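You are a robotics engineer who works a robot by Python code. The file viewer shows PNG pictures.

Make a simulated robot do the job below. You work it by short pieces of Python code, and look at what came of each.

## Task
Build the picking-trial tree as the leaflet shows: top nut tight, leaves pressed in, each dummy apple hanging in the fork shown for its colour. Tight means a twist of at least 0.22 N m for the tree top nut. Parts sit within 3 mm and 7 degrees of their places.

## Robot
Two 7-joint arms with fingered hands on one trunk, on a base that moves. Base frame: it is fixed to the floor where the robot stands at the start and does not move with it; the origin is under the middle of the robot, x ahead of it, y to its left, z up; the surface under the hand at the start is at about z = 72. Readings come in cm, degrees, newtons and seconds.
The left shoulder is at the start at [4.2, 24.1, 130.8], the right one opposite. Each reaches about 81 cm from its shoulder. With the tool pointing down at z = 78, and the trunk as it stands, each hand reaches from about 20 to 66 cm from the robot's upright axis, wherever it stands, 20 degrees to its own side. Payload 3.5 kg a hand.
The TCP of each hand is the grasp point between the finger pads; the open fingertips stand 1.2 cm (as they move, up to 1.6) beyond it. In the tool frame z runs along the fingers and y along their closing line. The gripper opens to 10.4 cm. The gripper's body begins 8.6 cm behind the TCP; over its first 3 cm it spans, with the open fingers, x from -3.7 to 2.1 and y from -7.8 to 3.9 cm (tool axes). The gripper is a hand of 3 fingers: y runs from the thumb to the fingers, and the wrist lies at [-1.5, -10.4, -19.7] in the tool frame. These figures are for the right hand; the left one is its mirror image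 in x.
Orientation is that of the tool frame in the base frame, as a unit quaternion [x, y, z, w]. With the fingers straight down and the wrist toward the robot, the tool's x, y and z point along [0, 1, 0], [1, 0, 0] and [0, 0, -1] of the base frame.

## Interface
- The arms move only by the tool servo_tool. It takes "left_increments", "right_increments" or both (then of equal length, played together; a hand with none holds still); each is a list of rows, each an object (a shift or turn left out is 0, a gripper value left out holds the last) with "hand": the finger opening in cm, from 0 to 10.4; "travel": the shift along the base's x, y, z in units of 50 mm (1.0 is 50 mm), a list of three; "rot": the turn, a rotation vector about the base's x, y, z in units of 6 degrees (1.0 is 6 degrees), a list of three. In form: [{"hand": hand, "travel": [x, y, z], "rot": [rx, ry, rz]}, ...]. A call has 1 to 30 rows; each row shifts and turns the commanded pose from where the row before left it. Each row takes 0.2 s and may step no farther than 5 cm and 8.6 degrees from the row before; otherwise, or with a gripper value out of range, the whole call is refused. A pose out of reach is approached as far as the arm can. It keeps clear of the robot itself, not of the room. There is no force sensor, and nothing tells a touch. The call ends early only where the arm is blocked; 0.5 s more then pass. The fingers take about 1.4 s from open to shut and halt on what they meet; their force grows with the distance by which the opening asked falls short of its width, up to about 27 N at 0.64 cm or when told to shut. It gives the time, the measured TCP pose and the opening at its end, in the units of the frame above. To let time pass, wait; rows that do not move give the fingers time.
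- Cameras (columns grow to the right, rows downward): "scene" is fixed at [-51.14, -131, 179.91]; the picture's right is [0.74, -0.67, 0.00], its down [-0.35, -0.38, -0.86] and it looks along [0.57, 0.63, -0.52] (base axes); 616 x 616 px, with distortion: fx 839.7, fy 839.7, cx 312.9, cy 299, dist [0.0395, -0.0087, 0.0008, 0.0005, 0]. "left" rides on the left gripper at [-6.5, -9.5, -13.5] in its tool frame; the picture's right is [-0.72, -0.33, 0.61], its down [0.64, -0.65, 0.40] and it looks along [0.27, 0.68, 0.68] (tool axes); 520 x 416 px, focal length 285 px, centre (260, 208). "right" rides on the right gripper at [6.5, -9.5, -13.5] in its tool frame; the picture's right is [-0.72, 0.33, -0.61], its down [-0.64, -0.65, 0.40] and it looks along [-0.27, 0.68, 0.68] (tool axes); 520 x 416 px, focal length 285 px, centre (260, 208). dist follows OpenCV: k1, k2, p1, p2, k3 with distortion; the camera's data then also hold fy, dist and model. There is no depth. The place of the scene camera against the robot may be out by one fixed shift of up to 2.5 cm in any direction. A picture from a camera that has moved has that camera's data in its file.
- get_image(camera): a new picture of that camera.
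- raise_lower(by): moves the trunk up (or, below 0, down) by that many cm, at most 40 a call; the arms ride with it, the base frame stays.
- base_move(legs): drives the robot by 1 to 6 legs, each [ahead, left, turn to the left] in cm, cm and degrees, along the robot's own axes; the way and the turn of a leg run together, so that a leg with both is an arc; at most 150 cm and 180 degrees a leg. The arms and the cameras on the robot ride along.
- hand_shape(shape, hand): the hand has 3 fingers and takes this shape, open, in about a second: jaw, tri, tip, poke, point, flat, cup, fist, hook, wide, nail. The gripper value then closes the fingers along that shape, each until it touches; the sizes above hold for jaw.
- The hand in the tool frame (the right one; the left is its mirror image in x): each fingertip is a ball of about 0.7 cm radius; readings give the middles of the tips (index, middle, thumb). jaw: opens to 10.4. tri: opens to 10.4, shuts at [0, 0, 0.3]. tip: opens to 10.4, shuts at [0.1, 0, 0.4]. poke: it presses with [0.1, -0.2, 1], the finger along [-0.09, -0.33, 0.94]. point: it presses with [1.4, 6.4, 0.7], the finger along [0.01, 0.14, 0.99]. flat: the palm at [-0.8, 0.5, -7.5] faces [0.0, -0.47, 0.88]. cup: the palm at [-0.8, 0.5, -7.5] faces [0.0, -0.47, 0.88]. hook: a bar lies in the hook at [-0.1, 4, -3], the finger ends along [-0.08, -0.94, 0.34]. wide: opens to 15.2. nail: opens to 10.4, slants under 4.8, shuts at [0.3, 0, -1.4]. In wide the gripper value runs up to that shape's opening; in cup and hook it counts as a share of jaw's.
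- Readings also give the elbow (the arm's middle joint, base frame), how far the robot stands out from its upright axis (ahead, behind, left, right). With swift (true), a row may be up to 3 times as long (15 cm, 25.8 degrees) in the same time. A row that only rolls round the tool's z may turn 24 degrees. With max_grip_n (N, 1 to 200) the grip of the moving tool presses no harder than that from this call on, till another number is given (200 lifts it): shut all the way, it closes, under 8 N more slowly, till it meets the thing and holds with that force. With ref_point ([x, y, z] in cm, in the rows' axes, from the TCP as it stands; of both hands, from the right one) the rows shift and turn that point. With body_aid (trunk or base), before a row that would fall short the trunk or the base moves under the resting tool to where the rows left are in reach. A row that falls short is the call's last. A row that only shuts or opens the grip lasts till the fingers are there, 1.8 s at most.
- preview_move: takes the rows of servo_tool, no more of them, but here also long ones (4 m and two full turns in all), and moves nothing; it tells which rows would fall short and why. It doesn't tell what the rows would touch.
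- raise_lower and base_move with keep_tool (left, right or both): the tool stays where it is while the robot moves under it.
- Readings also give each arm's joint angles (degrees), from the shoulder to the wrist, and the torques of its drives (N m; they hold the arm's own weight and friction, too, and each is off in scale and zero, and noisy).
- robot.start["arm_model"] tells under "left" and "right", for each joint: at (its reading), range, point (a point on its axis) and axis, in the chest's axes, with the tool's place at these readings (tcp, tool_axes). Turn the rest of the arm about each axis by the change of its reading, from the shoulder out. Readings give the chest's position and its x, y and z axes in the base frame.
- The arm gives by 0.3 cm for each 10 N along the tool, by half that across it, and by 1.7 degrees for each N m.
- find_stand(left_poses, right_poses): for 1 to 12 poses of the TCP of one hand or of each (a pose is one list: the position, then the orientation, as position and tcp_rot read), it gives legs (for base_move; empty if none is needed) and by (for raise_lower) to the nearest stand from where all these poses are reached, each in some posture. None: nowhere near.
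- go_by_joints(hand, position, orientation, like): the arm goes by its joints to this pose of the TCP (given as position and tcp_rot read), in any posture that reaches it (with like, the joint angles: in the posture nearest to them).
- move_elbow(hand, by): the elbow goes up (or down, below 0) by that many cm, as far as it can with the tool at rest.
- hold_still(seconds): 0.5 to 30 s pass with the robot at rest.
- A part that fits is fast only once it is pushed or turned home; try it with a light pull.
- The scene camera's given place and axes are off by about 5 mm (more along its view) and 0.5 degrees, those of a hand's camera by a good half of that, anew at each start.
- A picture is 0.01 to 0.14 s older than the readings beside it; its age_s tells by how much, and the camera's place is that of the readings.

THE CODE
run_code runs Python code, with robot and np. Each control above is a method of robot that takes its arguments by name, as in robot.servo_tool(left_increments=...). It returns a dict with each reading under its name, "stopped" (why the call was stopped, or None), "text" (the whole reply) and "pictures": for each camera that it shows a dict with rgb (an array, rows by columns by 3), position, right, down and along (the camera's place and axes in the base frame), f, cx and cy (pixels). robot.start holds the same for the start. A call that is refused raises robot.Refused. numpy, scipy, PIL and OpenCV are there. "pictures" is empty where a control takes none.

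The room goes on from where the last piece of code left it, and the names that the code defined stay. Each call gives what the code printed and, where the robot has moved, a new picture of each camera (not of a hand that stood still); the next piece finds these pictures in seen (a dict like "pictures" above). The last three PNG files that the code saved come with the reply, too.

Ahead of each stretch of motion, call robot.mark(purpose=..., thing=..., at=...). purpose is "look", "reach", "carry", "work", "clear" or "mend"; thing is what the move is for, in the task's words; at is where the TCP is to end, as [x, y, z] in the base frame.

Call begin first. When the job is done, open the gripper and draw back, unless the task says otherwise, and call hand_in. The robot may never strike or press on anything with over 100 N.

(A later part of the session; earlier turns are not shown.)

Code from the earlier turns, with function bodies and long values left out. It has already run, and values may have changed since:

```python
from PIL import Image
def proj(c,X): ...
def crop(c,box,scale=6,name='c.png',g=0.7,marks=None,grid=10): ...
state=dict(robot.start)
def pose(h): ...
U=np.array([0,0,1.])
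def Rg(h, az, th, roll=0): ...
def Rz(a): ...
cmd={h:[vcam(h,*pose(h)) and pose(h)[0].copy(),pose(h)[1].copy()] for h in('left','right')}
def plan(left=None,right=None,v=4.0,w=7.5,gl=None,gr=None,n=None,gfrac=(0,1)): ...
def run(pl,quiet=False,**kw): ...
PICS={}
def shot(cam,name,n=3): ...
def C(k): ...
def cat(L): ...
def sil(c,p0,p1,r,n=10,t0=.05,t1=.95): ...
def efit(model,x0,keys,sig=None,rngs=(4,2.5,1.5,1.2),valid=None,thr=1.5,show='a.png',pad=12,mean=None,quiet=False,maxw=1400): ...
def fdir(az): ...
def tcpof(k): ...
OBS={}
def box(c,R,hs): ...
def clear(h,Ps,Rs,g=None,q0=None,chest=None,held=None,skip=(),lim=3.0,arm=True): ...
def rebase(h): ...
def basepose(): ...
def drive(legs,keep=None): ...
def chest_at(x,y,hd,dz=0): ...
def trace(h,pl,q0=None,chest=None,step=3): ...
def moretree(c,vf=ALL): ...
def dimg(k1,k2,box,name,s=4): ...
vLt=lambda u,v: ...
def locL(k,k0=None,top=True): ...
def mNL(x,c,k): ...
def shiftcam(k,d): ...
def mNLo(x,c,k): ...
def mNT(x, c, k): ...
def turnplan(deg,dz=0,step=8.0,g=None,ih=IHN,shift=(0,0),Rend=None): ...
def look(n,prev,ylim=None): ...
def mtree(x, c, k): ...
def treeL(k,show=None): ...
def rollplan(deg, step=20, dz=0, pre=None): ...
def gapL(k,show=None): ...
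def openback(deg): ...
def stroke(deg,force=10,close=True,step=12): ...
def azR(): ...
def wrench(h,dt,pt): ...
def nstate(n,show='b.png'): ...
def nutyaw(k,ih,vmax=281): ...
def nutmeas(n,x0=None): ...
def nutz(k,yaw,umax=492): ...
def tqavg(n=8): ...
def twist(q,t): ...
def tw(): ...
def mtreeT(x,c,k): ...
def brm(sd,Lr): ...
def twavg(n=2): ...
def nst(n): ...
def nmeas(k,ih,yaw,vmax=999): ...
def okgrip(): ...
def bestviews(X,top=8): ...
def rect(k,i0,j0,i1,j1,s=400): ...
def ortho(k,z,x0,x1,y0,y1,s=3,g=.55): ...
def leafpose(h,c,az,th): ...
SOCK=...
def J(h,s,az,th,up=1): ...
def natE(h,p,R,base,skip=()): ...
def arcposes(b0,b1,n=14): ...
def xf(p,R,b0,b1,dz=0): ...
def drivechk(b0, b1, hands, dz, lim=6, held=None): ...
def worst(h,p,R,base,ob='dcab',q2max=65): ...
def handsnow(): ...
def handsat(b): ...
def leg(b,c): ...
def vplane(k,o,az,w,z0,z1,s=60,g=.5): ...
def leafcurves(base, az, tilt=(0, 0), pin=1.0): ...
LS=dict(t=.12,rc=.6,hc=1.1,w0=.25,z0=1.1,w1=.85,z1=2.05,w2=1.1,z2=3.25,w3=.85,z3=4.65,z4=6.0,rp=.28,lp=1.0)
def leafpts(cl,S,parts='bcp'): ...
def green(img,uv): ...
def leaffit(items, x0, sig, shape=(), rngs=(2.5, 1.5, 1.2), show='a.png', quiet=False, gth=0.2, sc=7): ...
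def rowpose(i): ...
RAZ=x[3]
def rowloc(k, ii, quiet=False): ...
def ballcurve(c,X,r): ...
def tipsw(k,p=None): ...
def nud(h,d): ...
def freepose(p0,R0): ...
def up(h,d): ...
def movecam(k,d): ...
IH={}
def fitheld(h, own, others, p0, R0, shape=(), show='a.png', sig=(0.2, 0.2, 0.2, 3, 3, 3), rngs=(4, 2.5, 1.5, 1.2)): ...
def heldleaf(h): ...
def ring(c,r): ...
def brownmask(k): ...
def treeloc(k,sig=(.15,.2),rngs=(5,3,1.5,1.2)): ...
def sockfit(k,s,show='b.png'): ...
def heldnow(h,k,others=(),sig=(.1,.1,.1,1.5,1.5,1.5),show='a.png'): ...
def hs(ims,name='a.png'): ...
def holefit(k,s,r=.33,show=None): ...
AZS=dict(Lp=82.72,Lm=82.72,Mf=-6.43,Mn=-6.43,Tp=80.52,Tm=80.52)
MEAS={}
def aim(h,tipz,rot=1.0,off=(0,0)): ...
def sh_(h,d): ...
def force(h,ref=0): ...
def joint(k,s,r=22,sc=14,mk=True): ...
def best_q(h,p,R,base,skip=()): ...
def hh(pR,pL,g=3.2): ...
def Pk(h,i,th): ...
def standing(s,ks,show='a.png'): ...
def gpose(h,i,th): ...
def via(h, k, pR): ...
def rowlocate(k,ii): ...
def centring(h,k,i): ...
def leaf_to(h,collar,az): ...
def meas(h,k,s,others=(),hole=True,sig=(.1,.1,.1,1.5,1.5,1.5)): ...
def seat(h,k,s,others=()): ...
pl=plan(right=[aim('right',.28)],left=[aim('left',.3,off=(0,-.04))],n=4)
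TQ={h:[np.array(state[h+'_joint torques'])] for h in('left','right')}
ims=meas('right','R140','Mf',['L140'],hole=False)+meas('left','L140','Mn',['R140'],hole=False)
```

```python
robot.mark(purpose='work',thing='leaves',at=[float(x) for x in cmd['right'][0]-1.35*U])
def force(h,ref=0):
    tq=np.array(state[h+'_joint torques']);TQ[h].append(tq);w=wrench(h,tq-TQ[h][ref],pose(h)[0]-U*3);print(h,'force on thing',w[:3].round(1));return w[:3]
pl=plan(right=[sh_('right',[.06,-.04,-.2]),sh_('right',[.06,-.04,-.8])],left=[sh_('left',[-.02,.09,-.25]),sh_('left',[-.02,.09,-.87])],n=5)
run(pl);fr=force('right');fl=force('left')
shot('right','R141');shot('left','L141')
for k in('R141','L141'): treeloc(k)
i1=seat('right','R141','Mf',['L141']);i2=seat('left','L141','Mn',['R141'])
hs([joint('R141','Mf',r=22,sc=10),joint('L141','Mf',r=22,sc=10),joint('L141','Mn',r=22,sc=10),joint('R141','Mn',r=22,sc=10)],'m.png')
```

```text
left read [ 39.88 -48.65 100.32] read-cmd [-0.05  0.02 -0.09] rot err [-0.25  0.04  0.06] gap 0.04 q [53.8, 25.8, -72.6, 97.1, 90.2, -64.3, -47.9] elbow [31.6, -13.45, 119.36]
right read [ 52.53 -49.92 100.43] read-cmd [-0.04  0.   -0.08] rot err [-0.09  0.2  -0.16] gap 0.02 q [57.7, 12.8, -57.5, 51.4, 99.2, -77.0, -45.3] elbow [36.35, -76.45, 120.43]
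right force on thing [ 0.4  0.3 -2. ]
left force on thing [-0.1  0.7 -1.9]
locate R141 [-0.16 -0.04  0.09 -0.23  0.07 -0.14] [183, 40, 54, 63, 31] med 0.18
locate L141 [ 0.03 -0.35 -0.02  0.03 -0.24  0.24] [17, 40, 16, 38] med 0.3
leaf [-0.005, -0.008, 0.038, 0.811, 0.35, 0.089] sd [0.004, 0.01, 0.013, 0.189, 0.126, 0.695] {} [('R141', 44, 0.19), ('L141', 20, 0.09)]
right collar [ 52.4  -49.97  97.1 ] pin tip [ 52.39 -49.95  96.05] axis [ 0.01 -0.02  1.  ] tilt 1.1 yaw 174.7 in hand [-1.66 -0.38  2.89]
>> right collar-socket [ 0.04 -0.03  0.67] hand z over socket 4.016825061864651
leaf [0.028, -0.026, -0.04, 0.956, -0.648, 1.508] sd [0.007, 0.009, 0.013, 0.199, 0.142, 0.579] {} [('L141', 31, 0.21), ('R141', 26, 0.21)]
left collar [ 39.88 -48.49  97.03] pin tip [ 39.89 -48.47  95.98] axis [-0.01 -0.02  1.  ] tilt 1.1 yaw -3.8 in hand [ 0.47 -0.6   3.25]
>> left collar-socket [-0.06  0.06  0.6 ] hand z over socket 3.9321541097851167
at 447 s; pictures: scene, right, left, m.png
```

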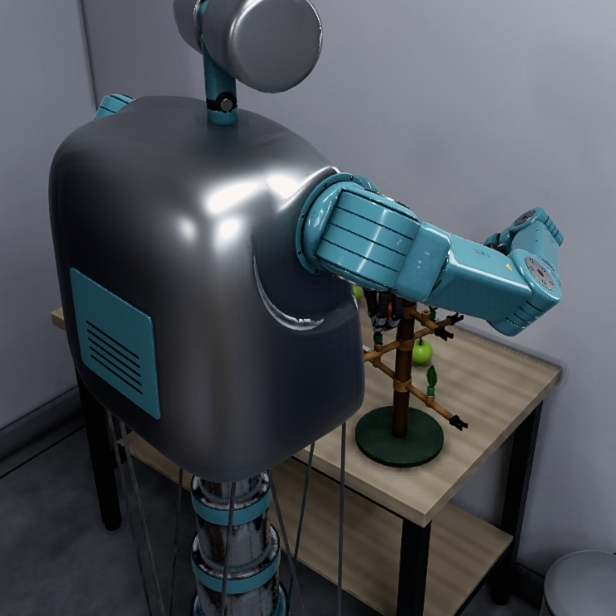

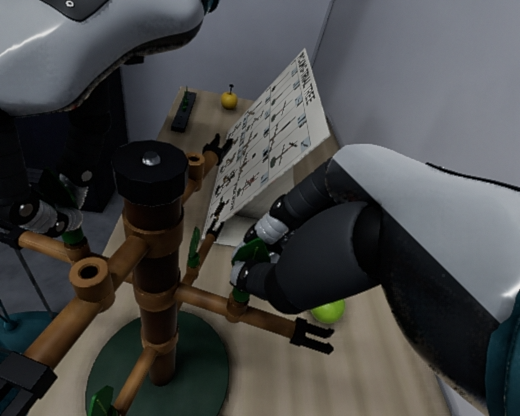

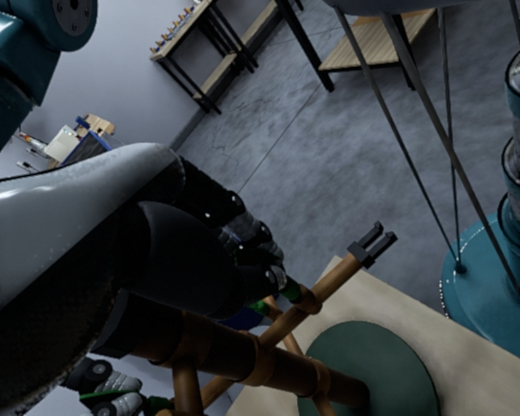

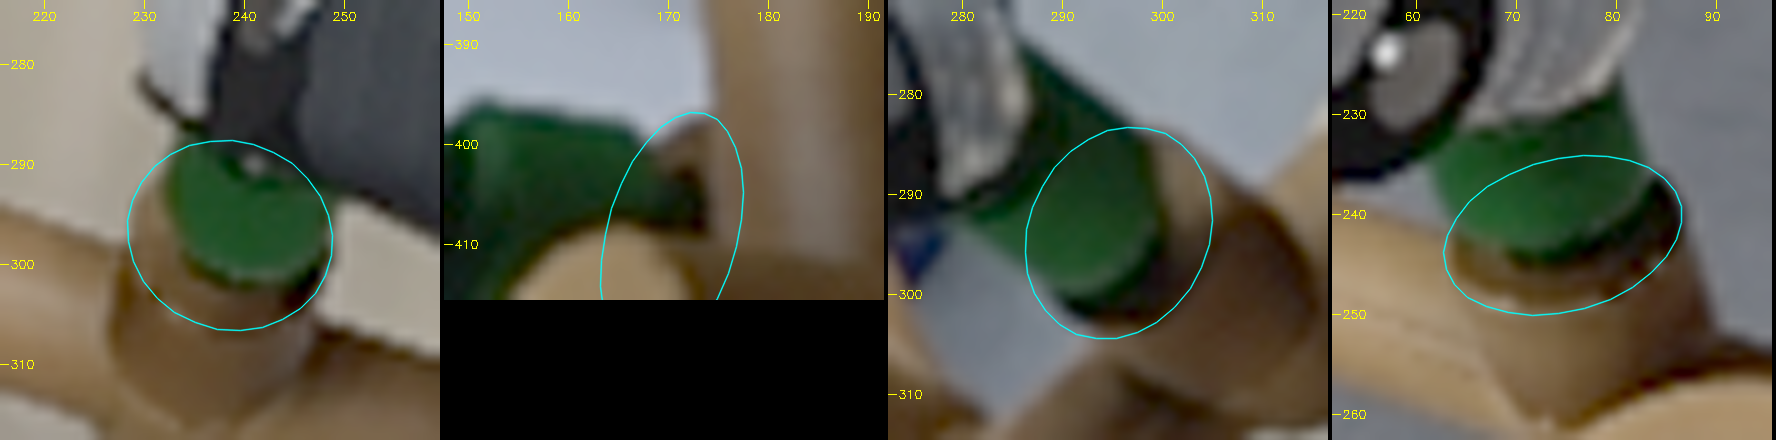

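```python
def pressto(h,dz,dy=-.08,dyaw=0): return [(cmd[h][0]+U*dz+cmd[h][1][:,1]*dy,Rz(dyaw)@cmd[h][1])]
run(plan(right=pressto('right',-1.2,-.06,-.7),left=pressto('left',-1.1,-.1,-1.6),n=6));fr=force('right');fl=force('left')
shot('right','R142');shot('left','L142')
for k in('R142','L142'): treeloc(k)
i1=seat('right','R142','Mf',['L142']);i2=seat('left','L142','Mn',['R142'])
hs([joint('R142','Mf',r=22,sc=10),joint('L142','Mf',r=22,sc=10),joint('L142','Mn',r=22,sc=10),joint('R142','Mn',r=22,sc=10)],'m.png')
```

```text
left read [ 39.94 -48.49  99.8 ] read-cmd [-0.02  0.08  0.5 ] rot err [-0.22 -0.13  0.39] gap 0.1 q [53.5, 25.1, -72.9, 95.3, 90.6, -64.8, -50.5] elbow [31.61, -13.91, 118.78]
right read [ 52.56 -49.99  99.74] read-cmd [ 0.   -0.01  0.43] rot err [0.28 0.21 0.08] gap 0.05 q [57.1, 12.2, -57.2, 49.9, 99.1, -76.4, -46.6] elbow [36.29, -76.35, 120.02]
right force on thing [ 0.5  0.1 -8.2]
left force on thing [ -0.2   0.8 -11. ]
locate R142 [-0.15  0.03  0.15 -0.11 -0.06 -0.08] [188, 39, 41, 66, 32] med 0.18
locate L142 [ 0.06 -0.39 -0.18  0.09 -0.2   0.27] [16, 41, 16, 42] med 0.19
leaf [0.018, -0.028, 0.149, -0.178, -0.359, -2.507] sd [0.005, 0.009, 0.014, 0.164, 0.157, 0.64] {} [('R142', 33, 0.19), ('L142', 20, 0.15)]
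right collar [ 52.43 -49.94  96.45] pin tip [ 52.44 -49.94  95.4 ] axis [-0. -0.  1.] tilt 0.3 yaw 171.6 in hand [-1.67 -0.43  2.75]
>> right collar-socket [ 0.07 -0.01  0.02] hand z over socket 3.2623936061477536
leaf [0.055, -0.086, 0.119, 2.206, 0.991, 1.413] sd [0.014, 0.015, 0.013, 0.255, 0.287, 0.684] {} [('L142', 24, 0.33), ('R142', 20, 0.21)]
left collar [ 39.74 -48.34  96.67] pin tip [ 39.73 -48.3   95.62] axis [ 0.01 -0.04  1.  ] tilt 2.5 yaw -5.1 in hand [ 0.39 -0.57  3.1 ]
>> left collar-socket [-0.2   0.2   0.24] hand z over socket 3.4075868014304262
at 449 s; pictures: scene, right, left, m.png
```

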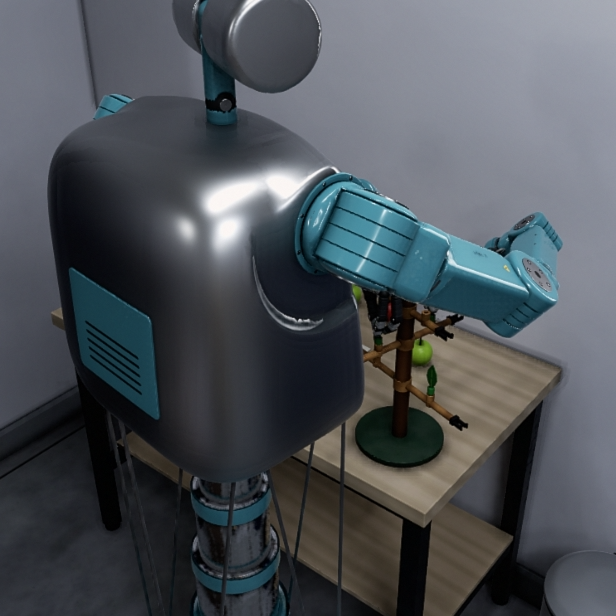

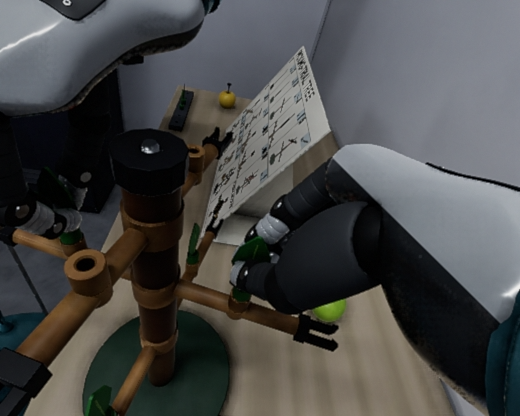

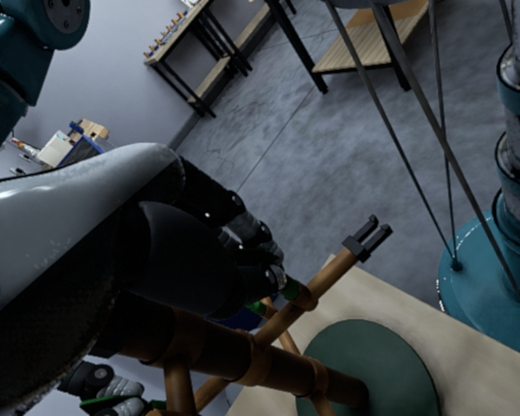

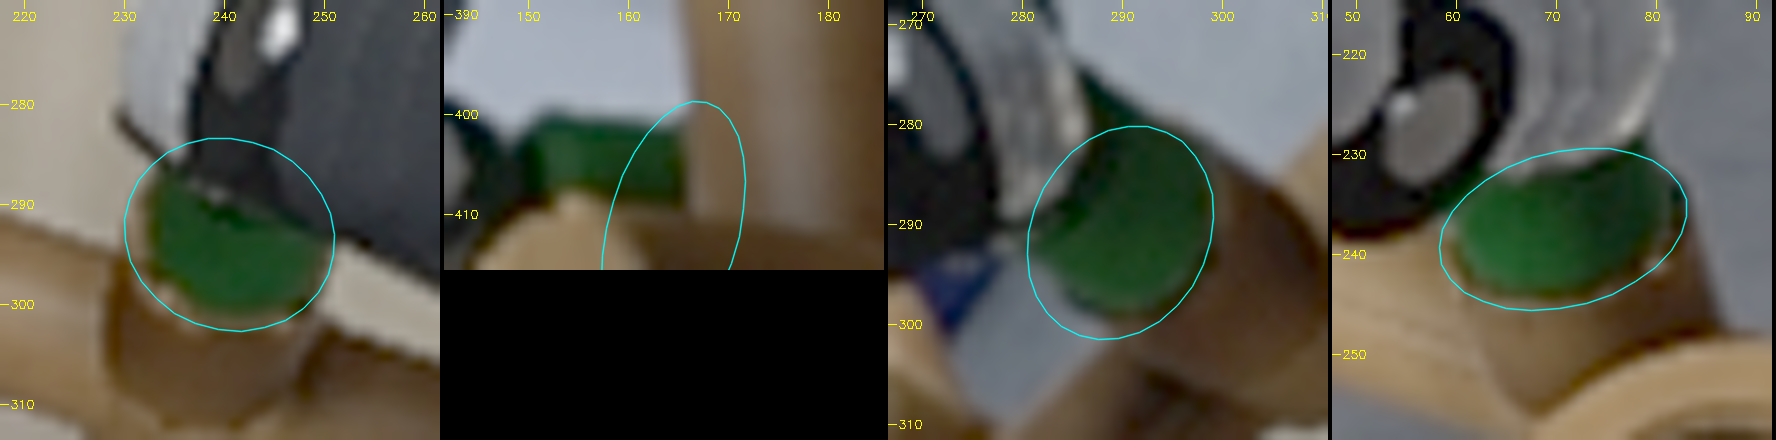

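```python
run(plan(right=pressto('right',.82,.03),left=pressto('left',.82,.05),n=4));fr=force('right');fl=force('left')
shot('right','R143');shot('left','L143')
for k in('R143','L143'): treeloc(k)
i1=seat('right','R143','Mf',['L143']);i2=seat('left','L143','Mn',['R143'])
hs([joint('R143','Mf',r=22,sc=10,mk=False),joint('L143','Mf',r=22,sc=10,mk=False),joint('L143','Mn',r=22,sc=10,mk=False),joint('R143','Mn',r=22,sc=10,mk=False)],'m.png')
```

```text
left read [ 39.87 -48.45 100.  ] read-cmd [-0.07  0.17 -0.13] rot err [ 0.11 -0.09 -0.09] gap 0.09 q [53.8, 25.2, -72.9, 95.8, 90.7, -65.4, -50.2] elbow [31.89, -14.01, 118.93]
right read [ 52.52 -50.01  99.99] read-cmd [-0.04 -0.06 -0.14] rot err [0.03 0.24 0.03] gap 0.01 q [57.9, 13.3, -59.5, 51.5, 100.8, -75.4, -45.5] elbow [36.36, -76.62, 119.99]
right force on thing [ 0.7 -1.1  2.7]
left force on thing [0.1 1.8 5.1]
locate R143 [-0.17 -0.1   0.05 -0.08 -0.01 -0.09] [186, 42, 47, 64, 32] med 0.18
locate L143 [ 0.23 -0.37 -0.04  0.02 -0.09  0.24] [14, 43, 16, 40] med 0.26
leaf [0.053, -0.035, -0.004, 1.698, 0.176, -1.567] sd [0.005, 0.008, 0.013, 0.153, 0.144, 0.632] {} [('R143', 37, 0.26), ('L143', 23, 0.17)]
right collar [ 52.45 -49.99  96.5 ] pin tip [ 52.44 -49.96  95.45] axis [ 0.01 -0.03  1.  ] tilt 1.8 yaw 172.5 in hand [-1.73 -0.35  2.9 ]
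>> right collar-socket [ 0.09 -0.05  0.07] hand z over socket 3.4581064361873217
leaf [-0.007, 0.036, -0.049, 1.217, 0.958, -0.445] sd [0.008, 0.011, 0.016, 0.216, 0.184, 0.623] {} [('L143', 22, 0.27), ('R143', 26, 0.21)]
left collar [ 39.73 -48.25  96.59] pin tip [ 39.72 -48.22  95.54] axis [ 0.01 -0.03  1.  ] tilt 1.7 yaw -7.3 in hand [ 0.33 -0.64  3.27]
>> left collar-socket [-0.21  0.3   0.16] hand z over socket 3.4906240628227323
at 450 s; pictures: scene, m.png
```

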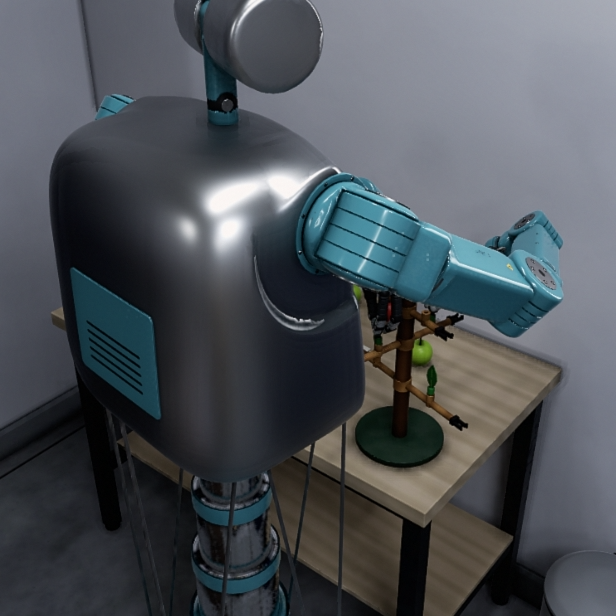

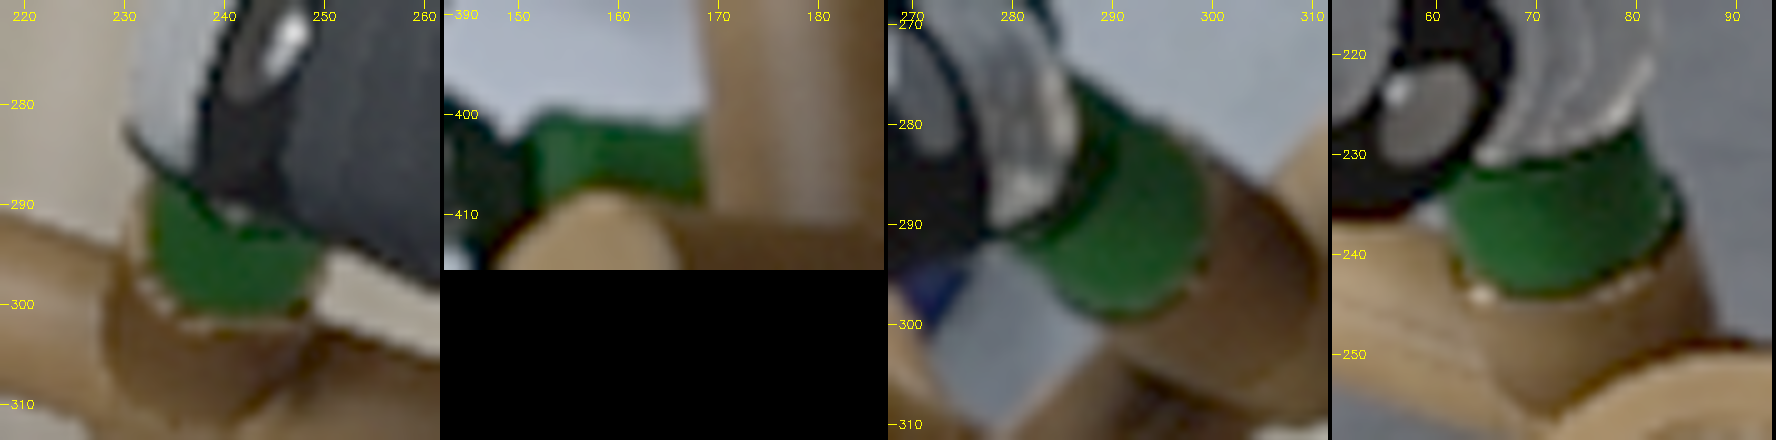

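```python
run(plan(right=pressto('right',.2,0),left=pressto('left',-.38,0),n=2));fr=force('right');fl=force('left')
shot('right','R144');shot('left','L144')
for k in('R144','L144'): treeloc(k)
i1=seat('right','R144','Mf',['L144'])
hs([joint('R144','Mf',r=22,sc=10,mk=False),joint('L144','Mf',r=22,sc=10,mk=False),joint('L144','Mn',r=22,sc=10,mk=False),joint('R144','Mn',r=22,sc=10,mk=False)],'m.png')
```

```text
left read [ 39.86 -48.5   99.77] read-cmd [-0.08  0.12  0.02] rot err [-0.01 -0.07 -0.21] gap 0.16 q [53.7, 25.1, -72.8, 95.6, 90.8, -65.3, -50.5] elbow [31.58, -14.02, 118.95]
right read [ 52.51 -49.98 100.1 ] read-cmd [-0.05 -0.03 -0.23] rot err [0.02 0.13 0.02] gap 0.01 q [57.9, 13.5, -59.5, 52.0, 100.8, -75.4, -45.1] elbow [36.38, -76.59, 120.1]
right force on thing [-0.1 -1.3  4.9]
left force on thing [ 0.6  0.7 -1.9]
locate R144 [-0.07 -0.07  0.13 -0.18  0.09 -0.07] [178, 36, 48, 63, 31] med 0.18
locate L144 [ 0.06 -0.39 -0.11  0.15 -0.13  0.37] [17, 37, 17, 42] med 0.2
leaf [0.073, -0.045, -0.016, 1.734, -0.308, -0.403] sd [0.005, 0.008, 0.011, 0.143, 0.147, 0.611] {} [('R144', 33, 0.15), ('L144', 24, 0.1)]
right collar [ 52.45 -49.98  96.63] pin tip [ 52.45 -49.95  95.58] axis [-0.   -0.03  1.  ] tilt 1.9 yaw 173.6 in hand [-1.78 -0.35  2.89]
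>> right collar-socket [ 0.09 -0.05  0.2 ] hand z over socket 3.6066476574004156
at 450 s; pictures: scene, m.png
```

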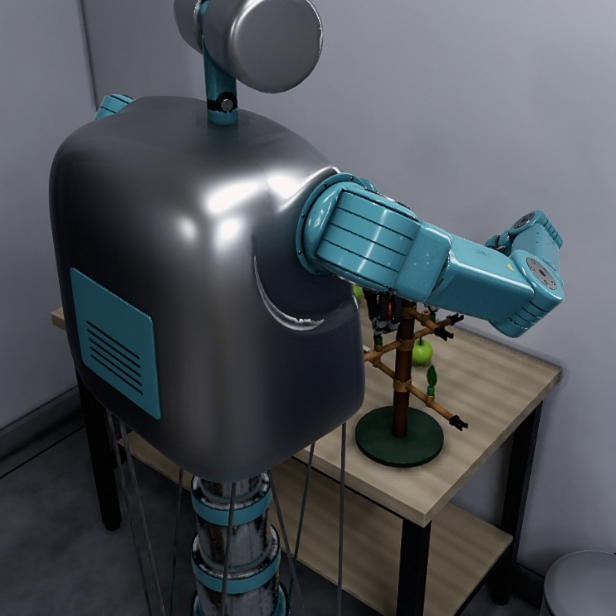

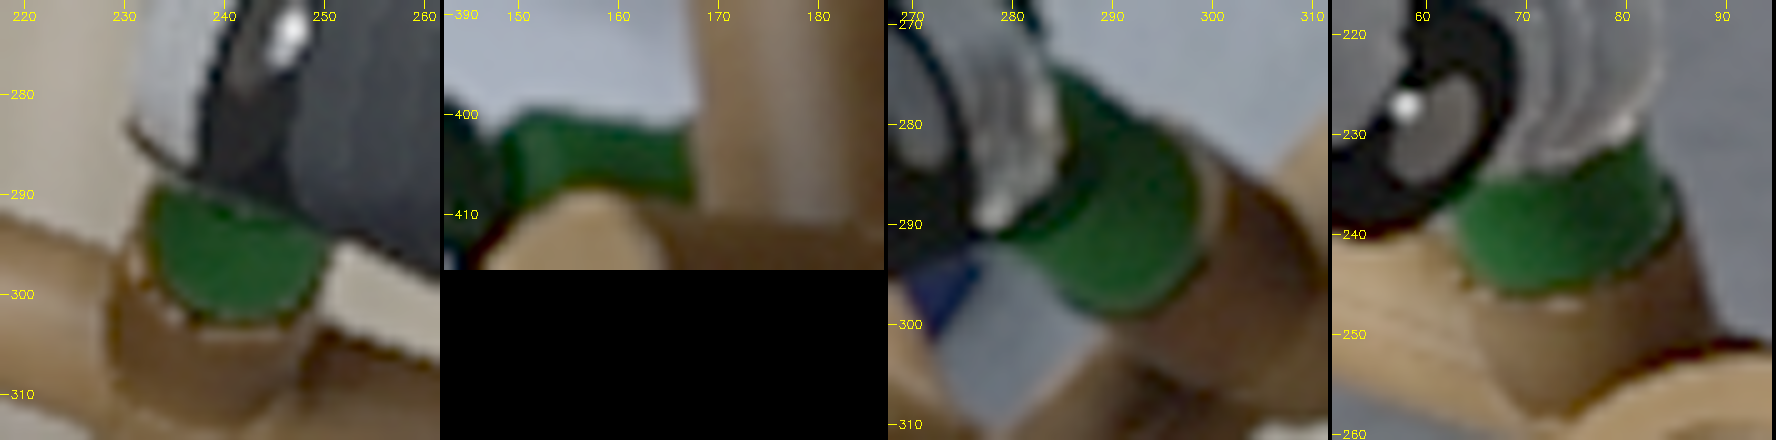

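```python
run(plan(right=pressto('right',-1.0,-.03),left=pressto('left',-.36,-.03),n=4));fr=force('right');fl=force('left')
robot.mark(purpose='clear',thing='leaves',at=[37.,-62.,108.])
pl=plan(right=pressto('right',.4,.05),left=pressto('left',.4,.06),n=1)
for h in pl: pl[h]['rows']+=[dict(hand=3.2)];pl[h]['g']=3.2
run(pl,quiet=True)
shot('right','R145');shot('left','L145');shot('scene','S145',5)
for k in('R145','L145'): treeloc(k)
standing('Mf',['R145','L145'],'n.png');standing('Mn',['R145','L145'],'a.png')
hs([joint('R145','Mf',r=22,sc=10,mk=False),joint('L145','Mf',r=22,sc=10,mk=False),joint('L145','Mn',r=22,sc=10,mk=False),joint('R145','Mn',r=22,sc=10,mk=False)],'m.png')
```

```text
left read [ 39.97 -48.54  99.79] read-cmd [0.02 0.05 0.4 ] rot err [-0.24 -0.15 -0.07] gap 0.15 q [53.5, 25.0, -72.8, 95.2, 90.8, -65.1, -50.9] elbow [31.49, -14.02, 118.91]
right read [ 52.39 -49.93  99.85] read-cmd [-0.17  0.05  0.52] rot err [0.28 0.21 0.08] gap 0.01 q [57.8, 12.8, -59.2, 50.2, 101.0, -75.5, -46.5] elbow [36.14, -76.42, 120.46]
right force on thing [ 0.7  0.2 -7.1]
left force on thing [ 0.5  0.1 -7.7]
locate R145 [-0.09  0.01  0.16 -0.17  0.03 -0.06] [185, 37, 28, 63, 29] med 0.17
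locate L145 [ 0.11 -0.35 -0.13  0.17 -0.03  0.16] [10, 35, 14, 39] med 0.21
leaf [0.042, 0.026, -0.021, 0.81, 0.521, -1.68] sd [0.01, 0.012, 0.01, 0.172, 0.158, 0.443] {} [('R145', 54, 0.16), ('L145', 28, 0.06)]
leaf [-0.016, 0.058, -0.06, -0.286, -0.438, -0.069] sd [0.01, 0.011, 0.008, 0.173, 0.149, 0.301] {} [('R145', 63, 0.15), ('L145', 21, 0.33)]
at 453 s; pictures: scene, right, left, n.png, a.png, m.png
```

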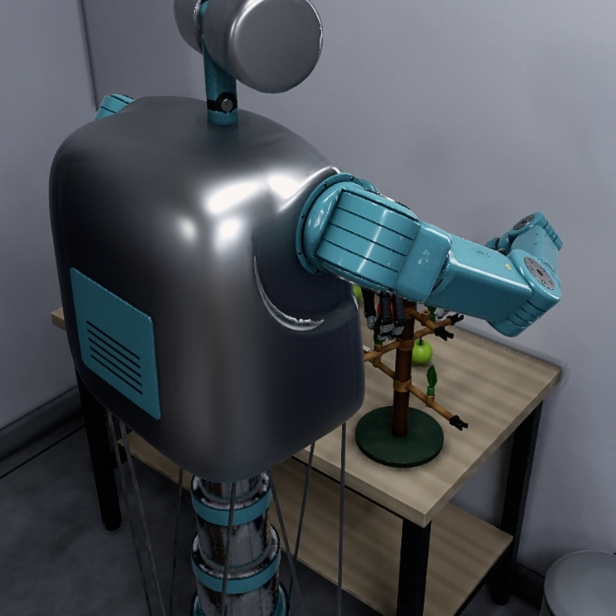

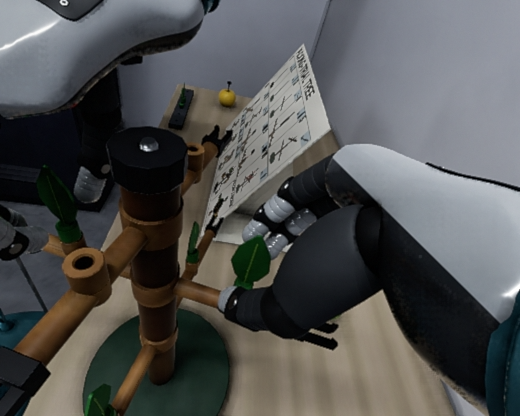

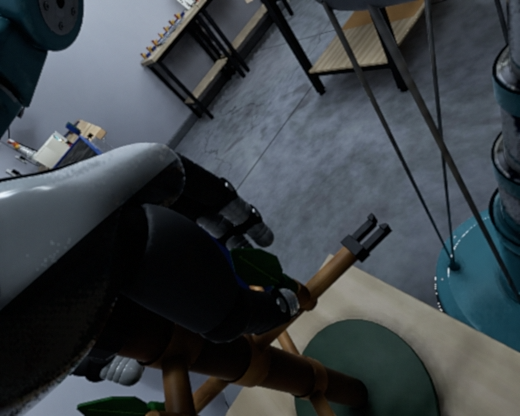

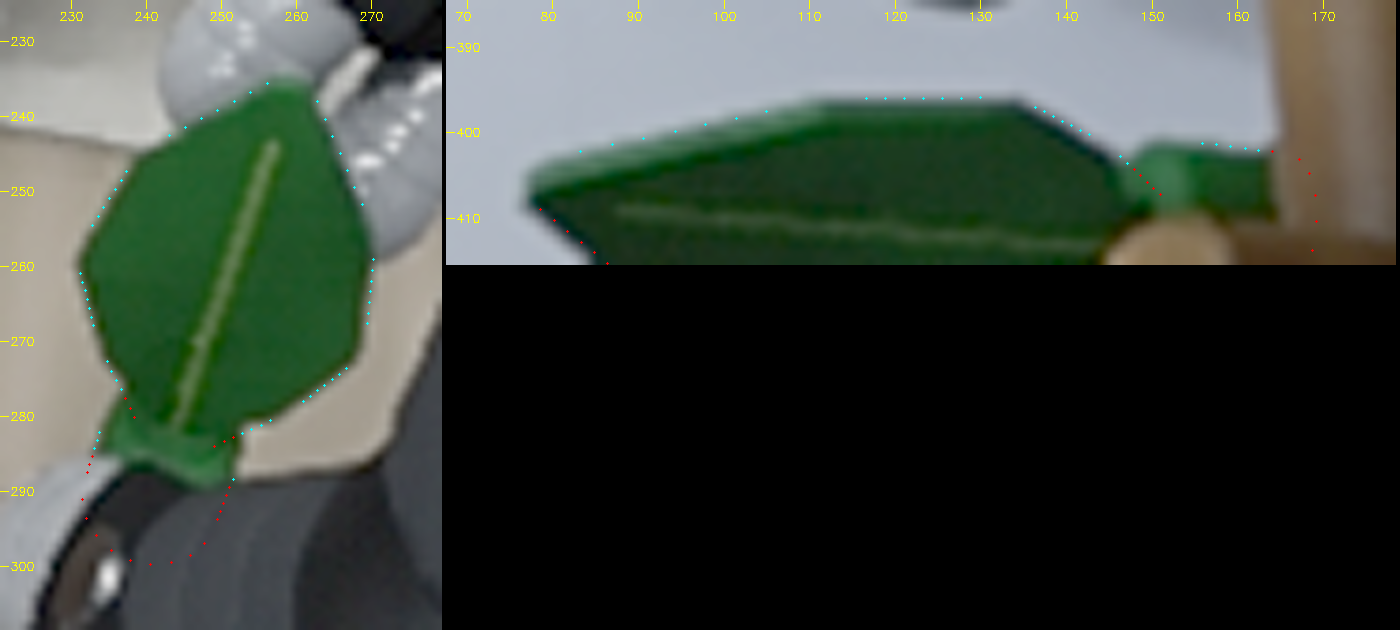

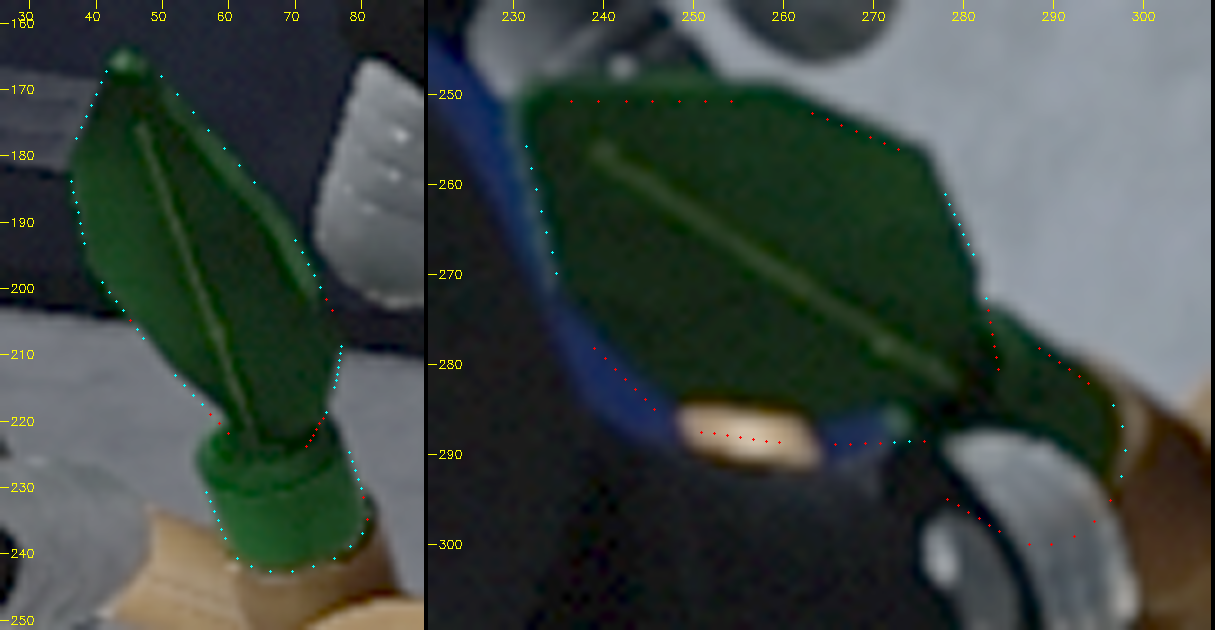

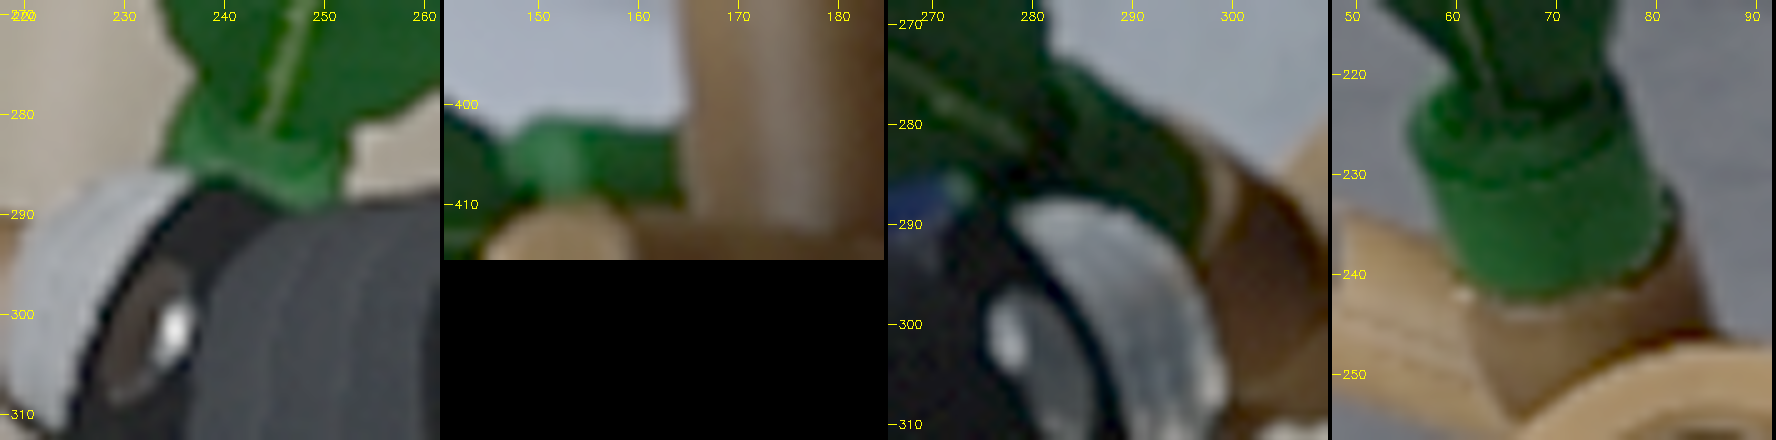

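```python
for s in('Mf','Mn'): OBS['lf'+s]=box(SOCK[s]+3.1*U,Rz(AZS[s]),(1.2,.3,3.1))
A=(0.5,9.5,-3);b0=basepose()
gR=gpose('right',2,48);gL=gpose('left',3,48);print('hands apart',hh(gR,gL),hh(gR,gL,0))
pr,Rr=cmd['right'];pL,RL=cmd['left']
tR=(np.array([37,-62,107.5]),Rg('right',145,32));tL=(np.array([38,-36,104.]),Rg('left',212,18))
pl=plan(right=[(pr+[1,-.1,4.8],Rr),(np.array([49,-57,108.]),Rz(-8)@Rr),tR],left=[(pL+[-.2,0,4.8],RL),(np.array([39,-44,105.5]),Rz(10)@RL),tL],v=4)
print(len(pl['right']['rows']))
qs={h:clear(h,pl[h]['P'],pl[h]['R'],g=3.2,lim=4) for h in pl}
drivechk(b0,A,{'right':(*tR,qs['right'],3.2),'left':(*tL,qs['left'],3.2)},5)
sv={h:cmd[h] for h in cmd};cmd['right']=list(xf(*tR,b0,A));cmd['left']=list(xf(*tL,b0,A));print(cmd['right'][0],cmd['left'][0])
f=fdir(RAZ)
pl2=plan(right=[(gR[0]-f*6+U*7,gR[1]),(gR[0]-f*3+U*2.5,gR[1])],left=[(gL[0]+f*4+U*9+[3,0,0],gL[1]),(gL[0]+f*3+U*2.5,gL[1])],v=4)
for h in pl2: clear(h,pl2[h]['P'],pl2[h]['R'],g=3.2,q0=qs[h],chest=chest_at(*A,5),lim=6);trace(h,pl2,qs[h],chest_at(*A,5))
print(min(hh((pl2['right']['P'][i],pl2['right']['R'][i]),(pl2['left']['P'][i],pl2['left']['R'][i])) for i in range(len(pl2['right']['P']))))
cmd.update(sv)
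```

```text
hands apart 1.2 1.2
11
left clearances {('pole', 'hand'): (2.2, 0), ('trunk', 'hand'): (1.8, 0), ('t2', 'hand'): (3.4, 0), ('t2s1', 'hand'): (2.5, 0), ('t3', 'hand'): (3.4, 0), ('t3s0', 'hand'): (3.8, 0), ('t3s1', 'hand'): (3.4, 0), ('lfMn', 'hand'): (1.1, 2)} end q [ 47.  57. -65. 123.  80. -53.   1.] max ik err 0.0 elbow [ 22.28  -0.63 123.39]
right clearances {('trunk', 'hand'): (3.5, 4), ('t2', 'hand'): (3.3, 0), ('t2s0', 'hand'): (2.5, 0), ('lfMf', 'hand'): (1.1, 1)} end q [ 37.  63. -52. 123.  96. -55.  -0.] max ik err 0.0 elbow [ 22.14 -98.29 123.96]
drive {('right', 't3'): (5.9, 'hand', 0), ('left', 't3'): (5.9, 'hand', 0), ('base', 'dcab'): (6.0, 13), ('base', 'carton'): (33.2, 2), ('axis', 'table'): (22.9, 13), ('right', 'pole'): (5.7, 'hand', 3), ('right', 'trunk'): (5.0, 'hand', 2), ('right', 'lfMn'): (3.7, 'hand', 3)}
[ 29.47  -6.24 107.5 ] [ 32.69  19.58 104.  ]
left clearances {('leaf3', 'hand'): (1.7, 14), ('holder', 'hand'): (4.4, 15), ('leaf2', 'hand'): (5.0, 15), ('table', 'hand'): (5.6, 15)} end q [-22.  38. -34.  89.  30.  11.  51.] max ik err 0.0 elbow [ -1.88  51.02 112.35]
   [ 33.  22. 103.] [ 38.  66. -63. 126.  78. -40.   7.] 0.0 [ 16.  59. 125.]
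   [32. 25. 99.] [ 23.  73. -63. 124.  66. -18.  24.] 0.0 [ 12.  61. 126.]
   [30. 27. 93.] [-12.  63. -37. 117.  37.  -8.  51.] 0.0 [  5.  60. 121.]
   [29. 27. 86.] [-27.  43. -24. 105.  32.  -1.  52.] 0.0 [ -3.  53. 115.]
   [26. 26. 79.] [-22.  38. -34.  89.  30.  11.  51.] 0.0 [ -2.  51. 112.]
right clearances {('leaf2', 'hand'): (1.8, 15), ('holder', 'hand'): (4.3, 15), ('leaf3', 'hand'): (4.9, 15), ('table', 'hand'): (5.6, 15)} end q [  1.  13. -55.  76.  28.  -8.  38.] max ik err 0.0 elbow [  3.45 -19.03 105.83]
   [ 29.  -2. 103.] [ 31.  59. -56. 124.  83. -45.  11.] 0.0 [ 12. -40. 121.]
   [29.  3. 97.] [ 21.  49. -58. 120.  60. -35.  27.] 0.0 [ 10. -36. 116.]
   [28.  8. 91.] [  7.  35. -55. 109.  40. -28.  37.] 0.0 [  6. -30. 110.]
   [28. 13. 84.] [ -3.  19. -50.  92.  28. -17.  40.] 0.0 [  2. -23. 107.]
   [27. 16. 79.] [  1.  13. -55.  76.  28.  -8.  38.] 0.0 [  3. -19. 106.]
7.2
at 453 s; pictures: none, as the robot has not moved
```

```python
tR=(np.array([36,-62,108.]),tR[1])
pl=plan(right=[(pr+[1,-.1,4.8],Rr),(np.array([49,-57,108.]),Rz(-8)@Rr),tR],left=[(pL+[-.2,0,4.8],RL),(np.array([39,-44,105.5]),Rz(10)@RL),tL],v=4,n=12)
run(pl)
shot('right','R146');shot('left','L146');shot('scene','S146',5)
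drivechk(basepose(),A,handsnow(),5)
robot.mark(purpose='reach',thing='leaves',at=[float(x) for x in gR[0]])
drive([leg(basepose(),A)]);rebase('left');rebase('right')
shot('right','R147');shot('left','L147');shot('scene','S147',7)
crop(PICS['S147'],(335,270,480,440),6,'m.png',g=.7)
```

```text
left read [ 38.01 -36.   103.94] read-cmd [ 0.01  0.   -0.06] rot err [ 0.03  0.33 -0.05] gap 3.11 q [46.6, 57.0, -65.4, 122.7, 80.2, -52.8, 0.6] elbow [22.08, -0.46, 123.29]
right read [ 35.94 -61.93 108.06] read-cmd [-0.06  0.07  0.06] rot err [ 0.01 -0.11  0.11] gap 3.24 q [36.3, 63.9, -51.2, 125.9, 95.6, -54.1, 1.5] elbow [21.45, -98.59, 124.29]
drive {('left', 't3'): (5.8, 'hand', 0), ('base', 'dcab'): (6.0, 13), ('base', 'carton'): (33.2, 2), ('axis', 'table'): (22.9, 13), ('right', 'lfMn'): (4.7, 'hand', 3)}
base [  6.79 -48.79   1.9 ] -> [ 0.59  8.94 -3.4 ] stopped None chest [2.05, 8.82, 136.09] t 459.3
left read [ 33.24  19.13 103.93] read-cmd [ 0.39  0.34 -0.07] rot err [ 0.17  0.25 -0.16] gap 3.11 q [46.7, 57.0, -65.4, 122.7, 80.2, -52.8, 0.5] elbow [20.69, 55.79, 123.34]
right read [ 28.72  -6.66 107.98] read-cmd [ 0.27  0.25 -0.02] rot err [ 0.14 -0.04  0.11] gap 3.24 q [36.3, 63.8, -51.3, 125.8, 95.7, -54.2, 1.5] elbow [11.33, -41.7, 124.36]
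at 459 s; pictures: scene, right, left, m.png
```

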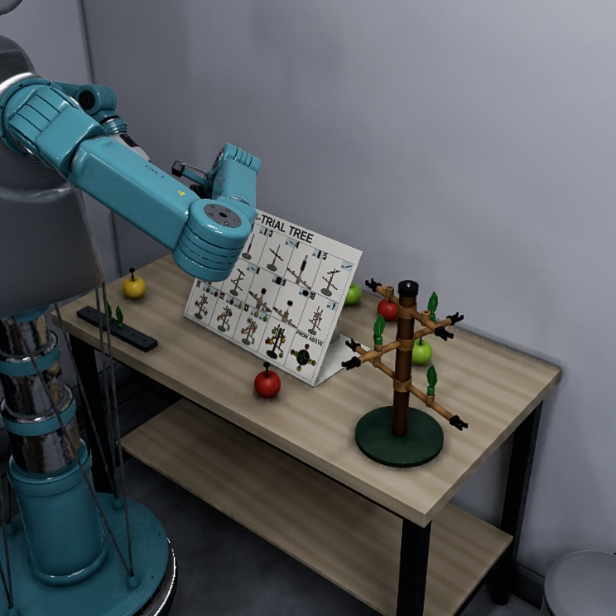

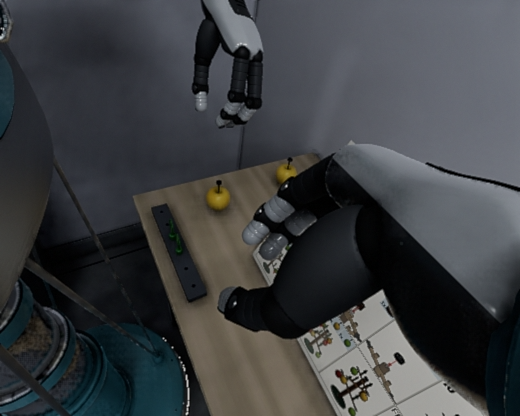

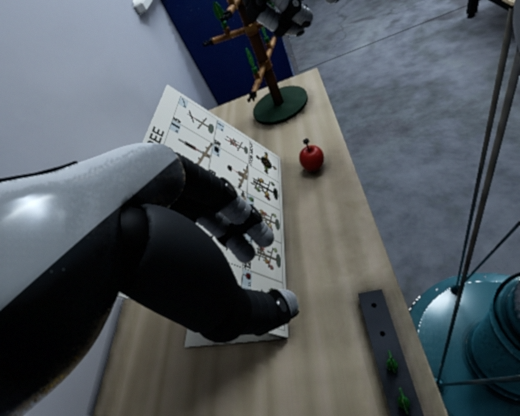

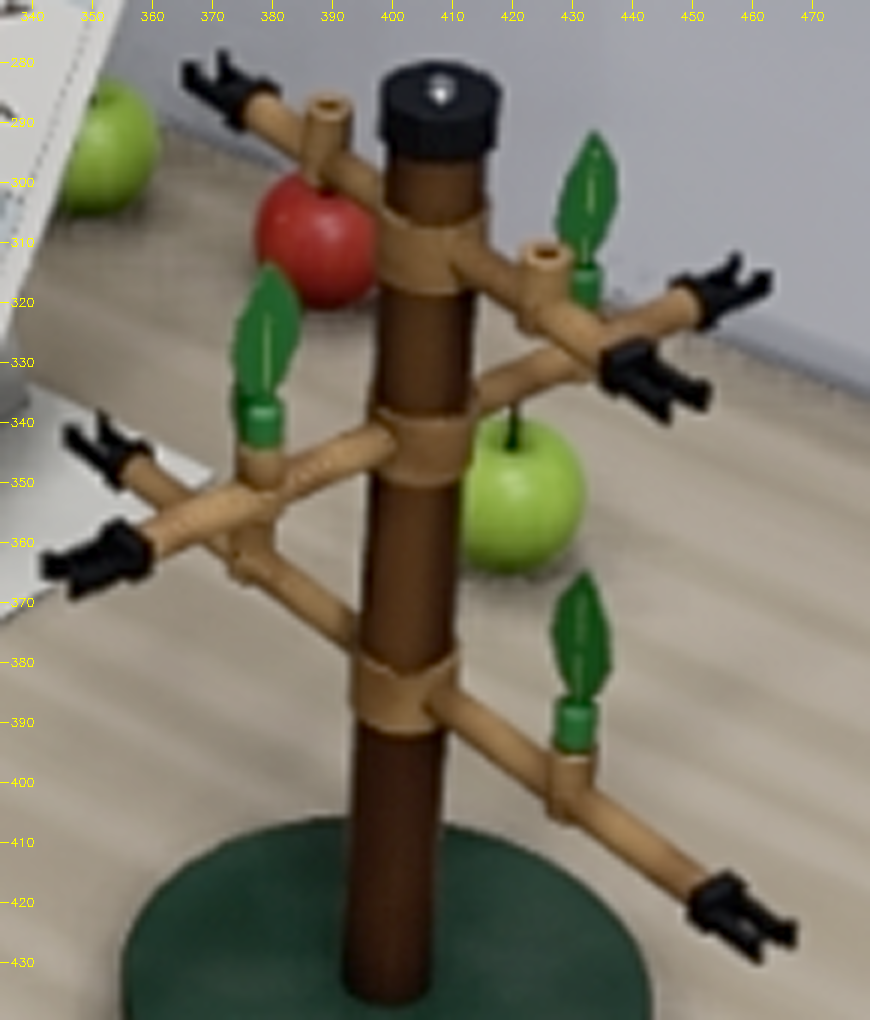

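```python
shot('scene','S147',12)
k='S147'
def zfit(k,s):
    c=C(k);rt=np.cross(SOCK[s]-c['position'],U);rt/=np.linalg.norm(rt)
    x=leaffit([(k,lambda x:(SOCK[s]+rt*x[0]+U*x[1],Rz(AZS[s])),'b')],[0,0],[.3,.3],rngs=(2,1.5,1.2),show=None,quiet=True)
    d=fdir(AZS[s]);a=SOCK[s]-U*1.885
    def m(y,c,k):
        o=rt*y[0]+U*y[1];return cat([sil(c,o+a+d*1.2,o+a+d*3.8,.64,n=8,t0=0,t1=1),sil(c,o+a-d*1.2,o+a-d*3.8,.64,n=8,t0=0,t1=1),sil(c,o+SOCK[s]-U*.15,o+SOCK[s]-U*1.1,.736,n=6,t0=0,t1=1)])
    y=efit(m,[0,0],[k],[.3,.3],rngs=(2,1.5,1.2),show=None,quiet=True);print(k,s,'leaf',x.round(2),'branch',y.round(2),'gap',(x-y).round(2))
for s in('Lm','Mn','Mf'): zfit('S147',s)
for s in('Lm',): zfit('S133',s);zfit('S146',s)
zfit('R133','Lp');zfit('R145','Mn')
print(bestviews(SOCK['Lm'],40)[:0],[(k,proj(C(k),SOCK['Lm']).round()) for k in('R133','L133','R138','L138','R146','L146','L147')])
hs([joint('S147',s,r=10,sc=24,mk=False) for s in('Lm','Mn')]+[joint('R133','Lp',r=20,sc=12,mk=False),joint('R133','Lm',r=20,sc=12,mk=False)],'m.png')
```

```text
S147 Lm leaf [-0.04  0.23] branch [0.   0.01] gap [-0.04  0.22]
S147 Mn leaf [-0.    0.12] branch [-0.06  0.06] gap [0.06 0.05]
S147 Mf leaf [0.05 0.07] branch [-0.14 -0.07] gap [0.19 0.14]
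S133 Lm leaf [-0.05  0.23] branch [-0.01  0.02] gap [-0.04  0.21]
S146 Lm leaf [-0.04  0.26] branch [-0.02  0.03] gap [-0.02  0.23]
R133 Lp leaf [0.07 0.01] branch [ 0.01 -0.03] gap [0.06 0.04]
R145 Mn leaf [0.02 0.01] branch [0.02 0.05] gap [ 0.   -0.03]
[] [('R133', array([511., 151.])), ('L133', array([ 562., -255.])), ('R138', array([269., 291.])), ('L138', array([251., 233.])), ('R146', array([288., 302.])), ('L146', array([282., 187.])), ('L147', array([268.,  42.]))]
at 459 s; pictures: m.png
```

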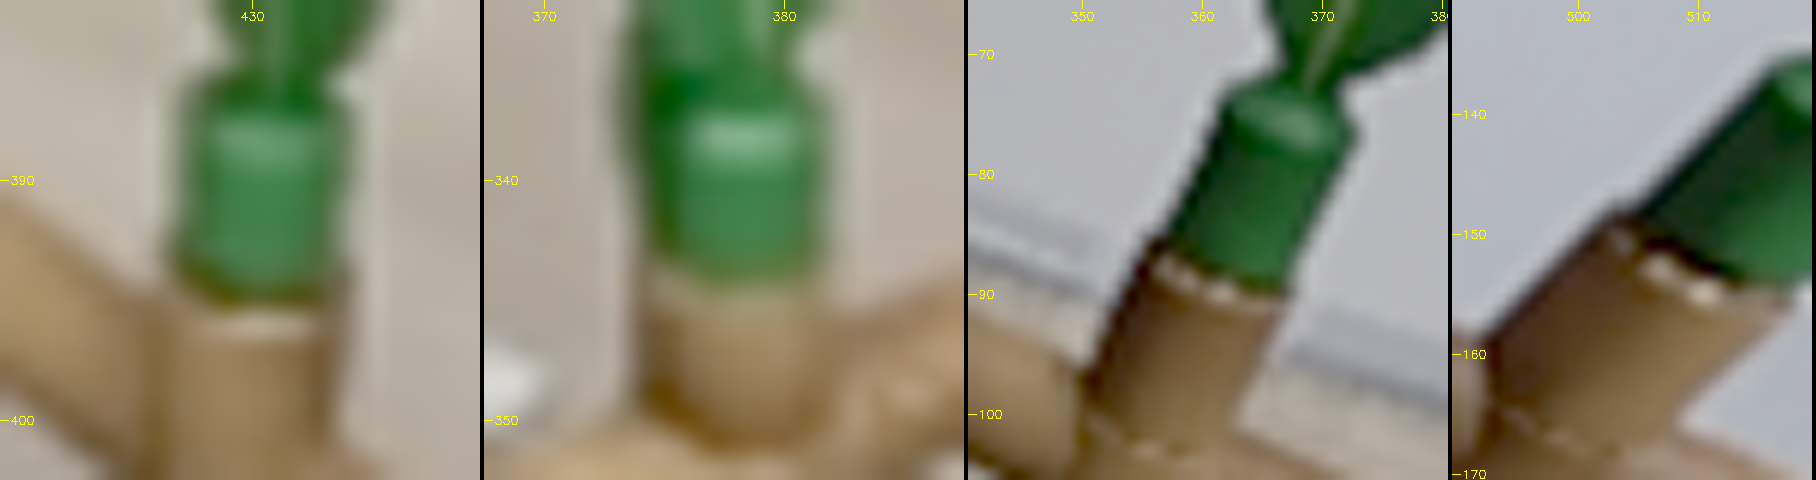

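```python
def gapfit(k,s):
    c=C(k);rt=np.cross(SOCK[s]-c['position'],U);rt/=np.linalg.norm(rt);d=fdir(AZS[s]);a=SOCK[s]-U*1.885
    def m(y,c,k):
        o=rt*y[0]+U*y[1];return cat([sil(c,o+a+d*1.2,o+a+d*3.8,.64,n=8,t0=0,t1=1),sil(c,o+a-d*1.2,o+a-d*3.8,.64,n=8,t0=0,t1=1),sil(c,o+SOCK[s]-U*.15,o+SOCK[s]-U*1.1,.736,n=6,t0=0,t1=1)])
    y=efit(m,[0,0],[k],[.3,.3],rngs=(3,1.5,1.2),show=None,quiet=True);o=SOCK[s]+rt*y[0]+U*y[1];u=proj(c,o);r=int(c['f']/((o-c['position'])@c['along'])*1.6)
    return crop(PICS[k],(u[0]-r,u[1]-r,u[0]+r,u[1]+r),300/r,None,g=.5,marks=[proj(c,ring(o,.736)),proj(c,ring(o,.6)),proj(c,ring(o+1.13*U,.6))])
hs([gapfit('R133','Lm'),gapfit('R133','Lp'),gapfit('R145','Mn')],'m.png')
hs([gapfit('S147','Lm'),gapfit('S147','Mn'),gapfit('L132','Lm')],'n.png')
```

```text
at 459 s; pictures: m.png, n.png
```

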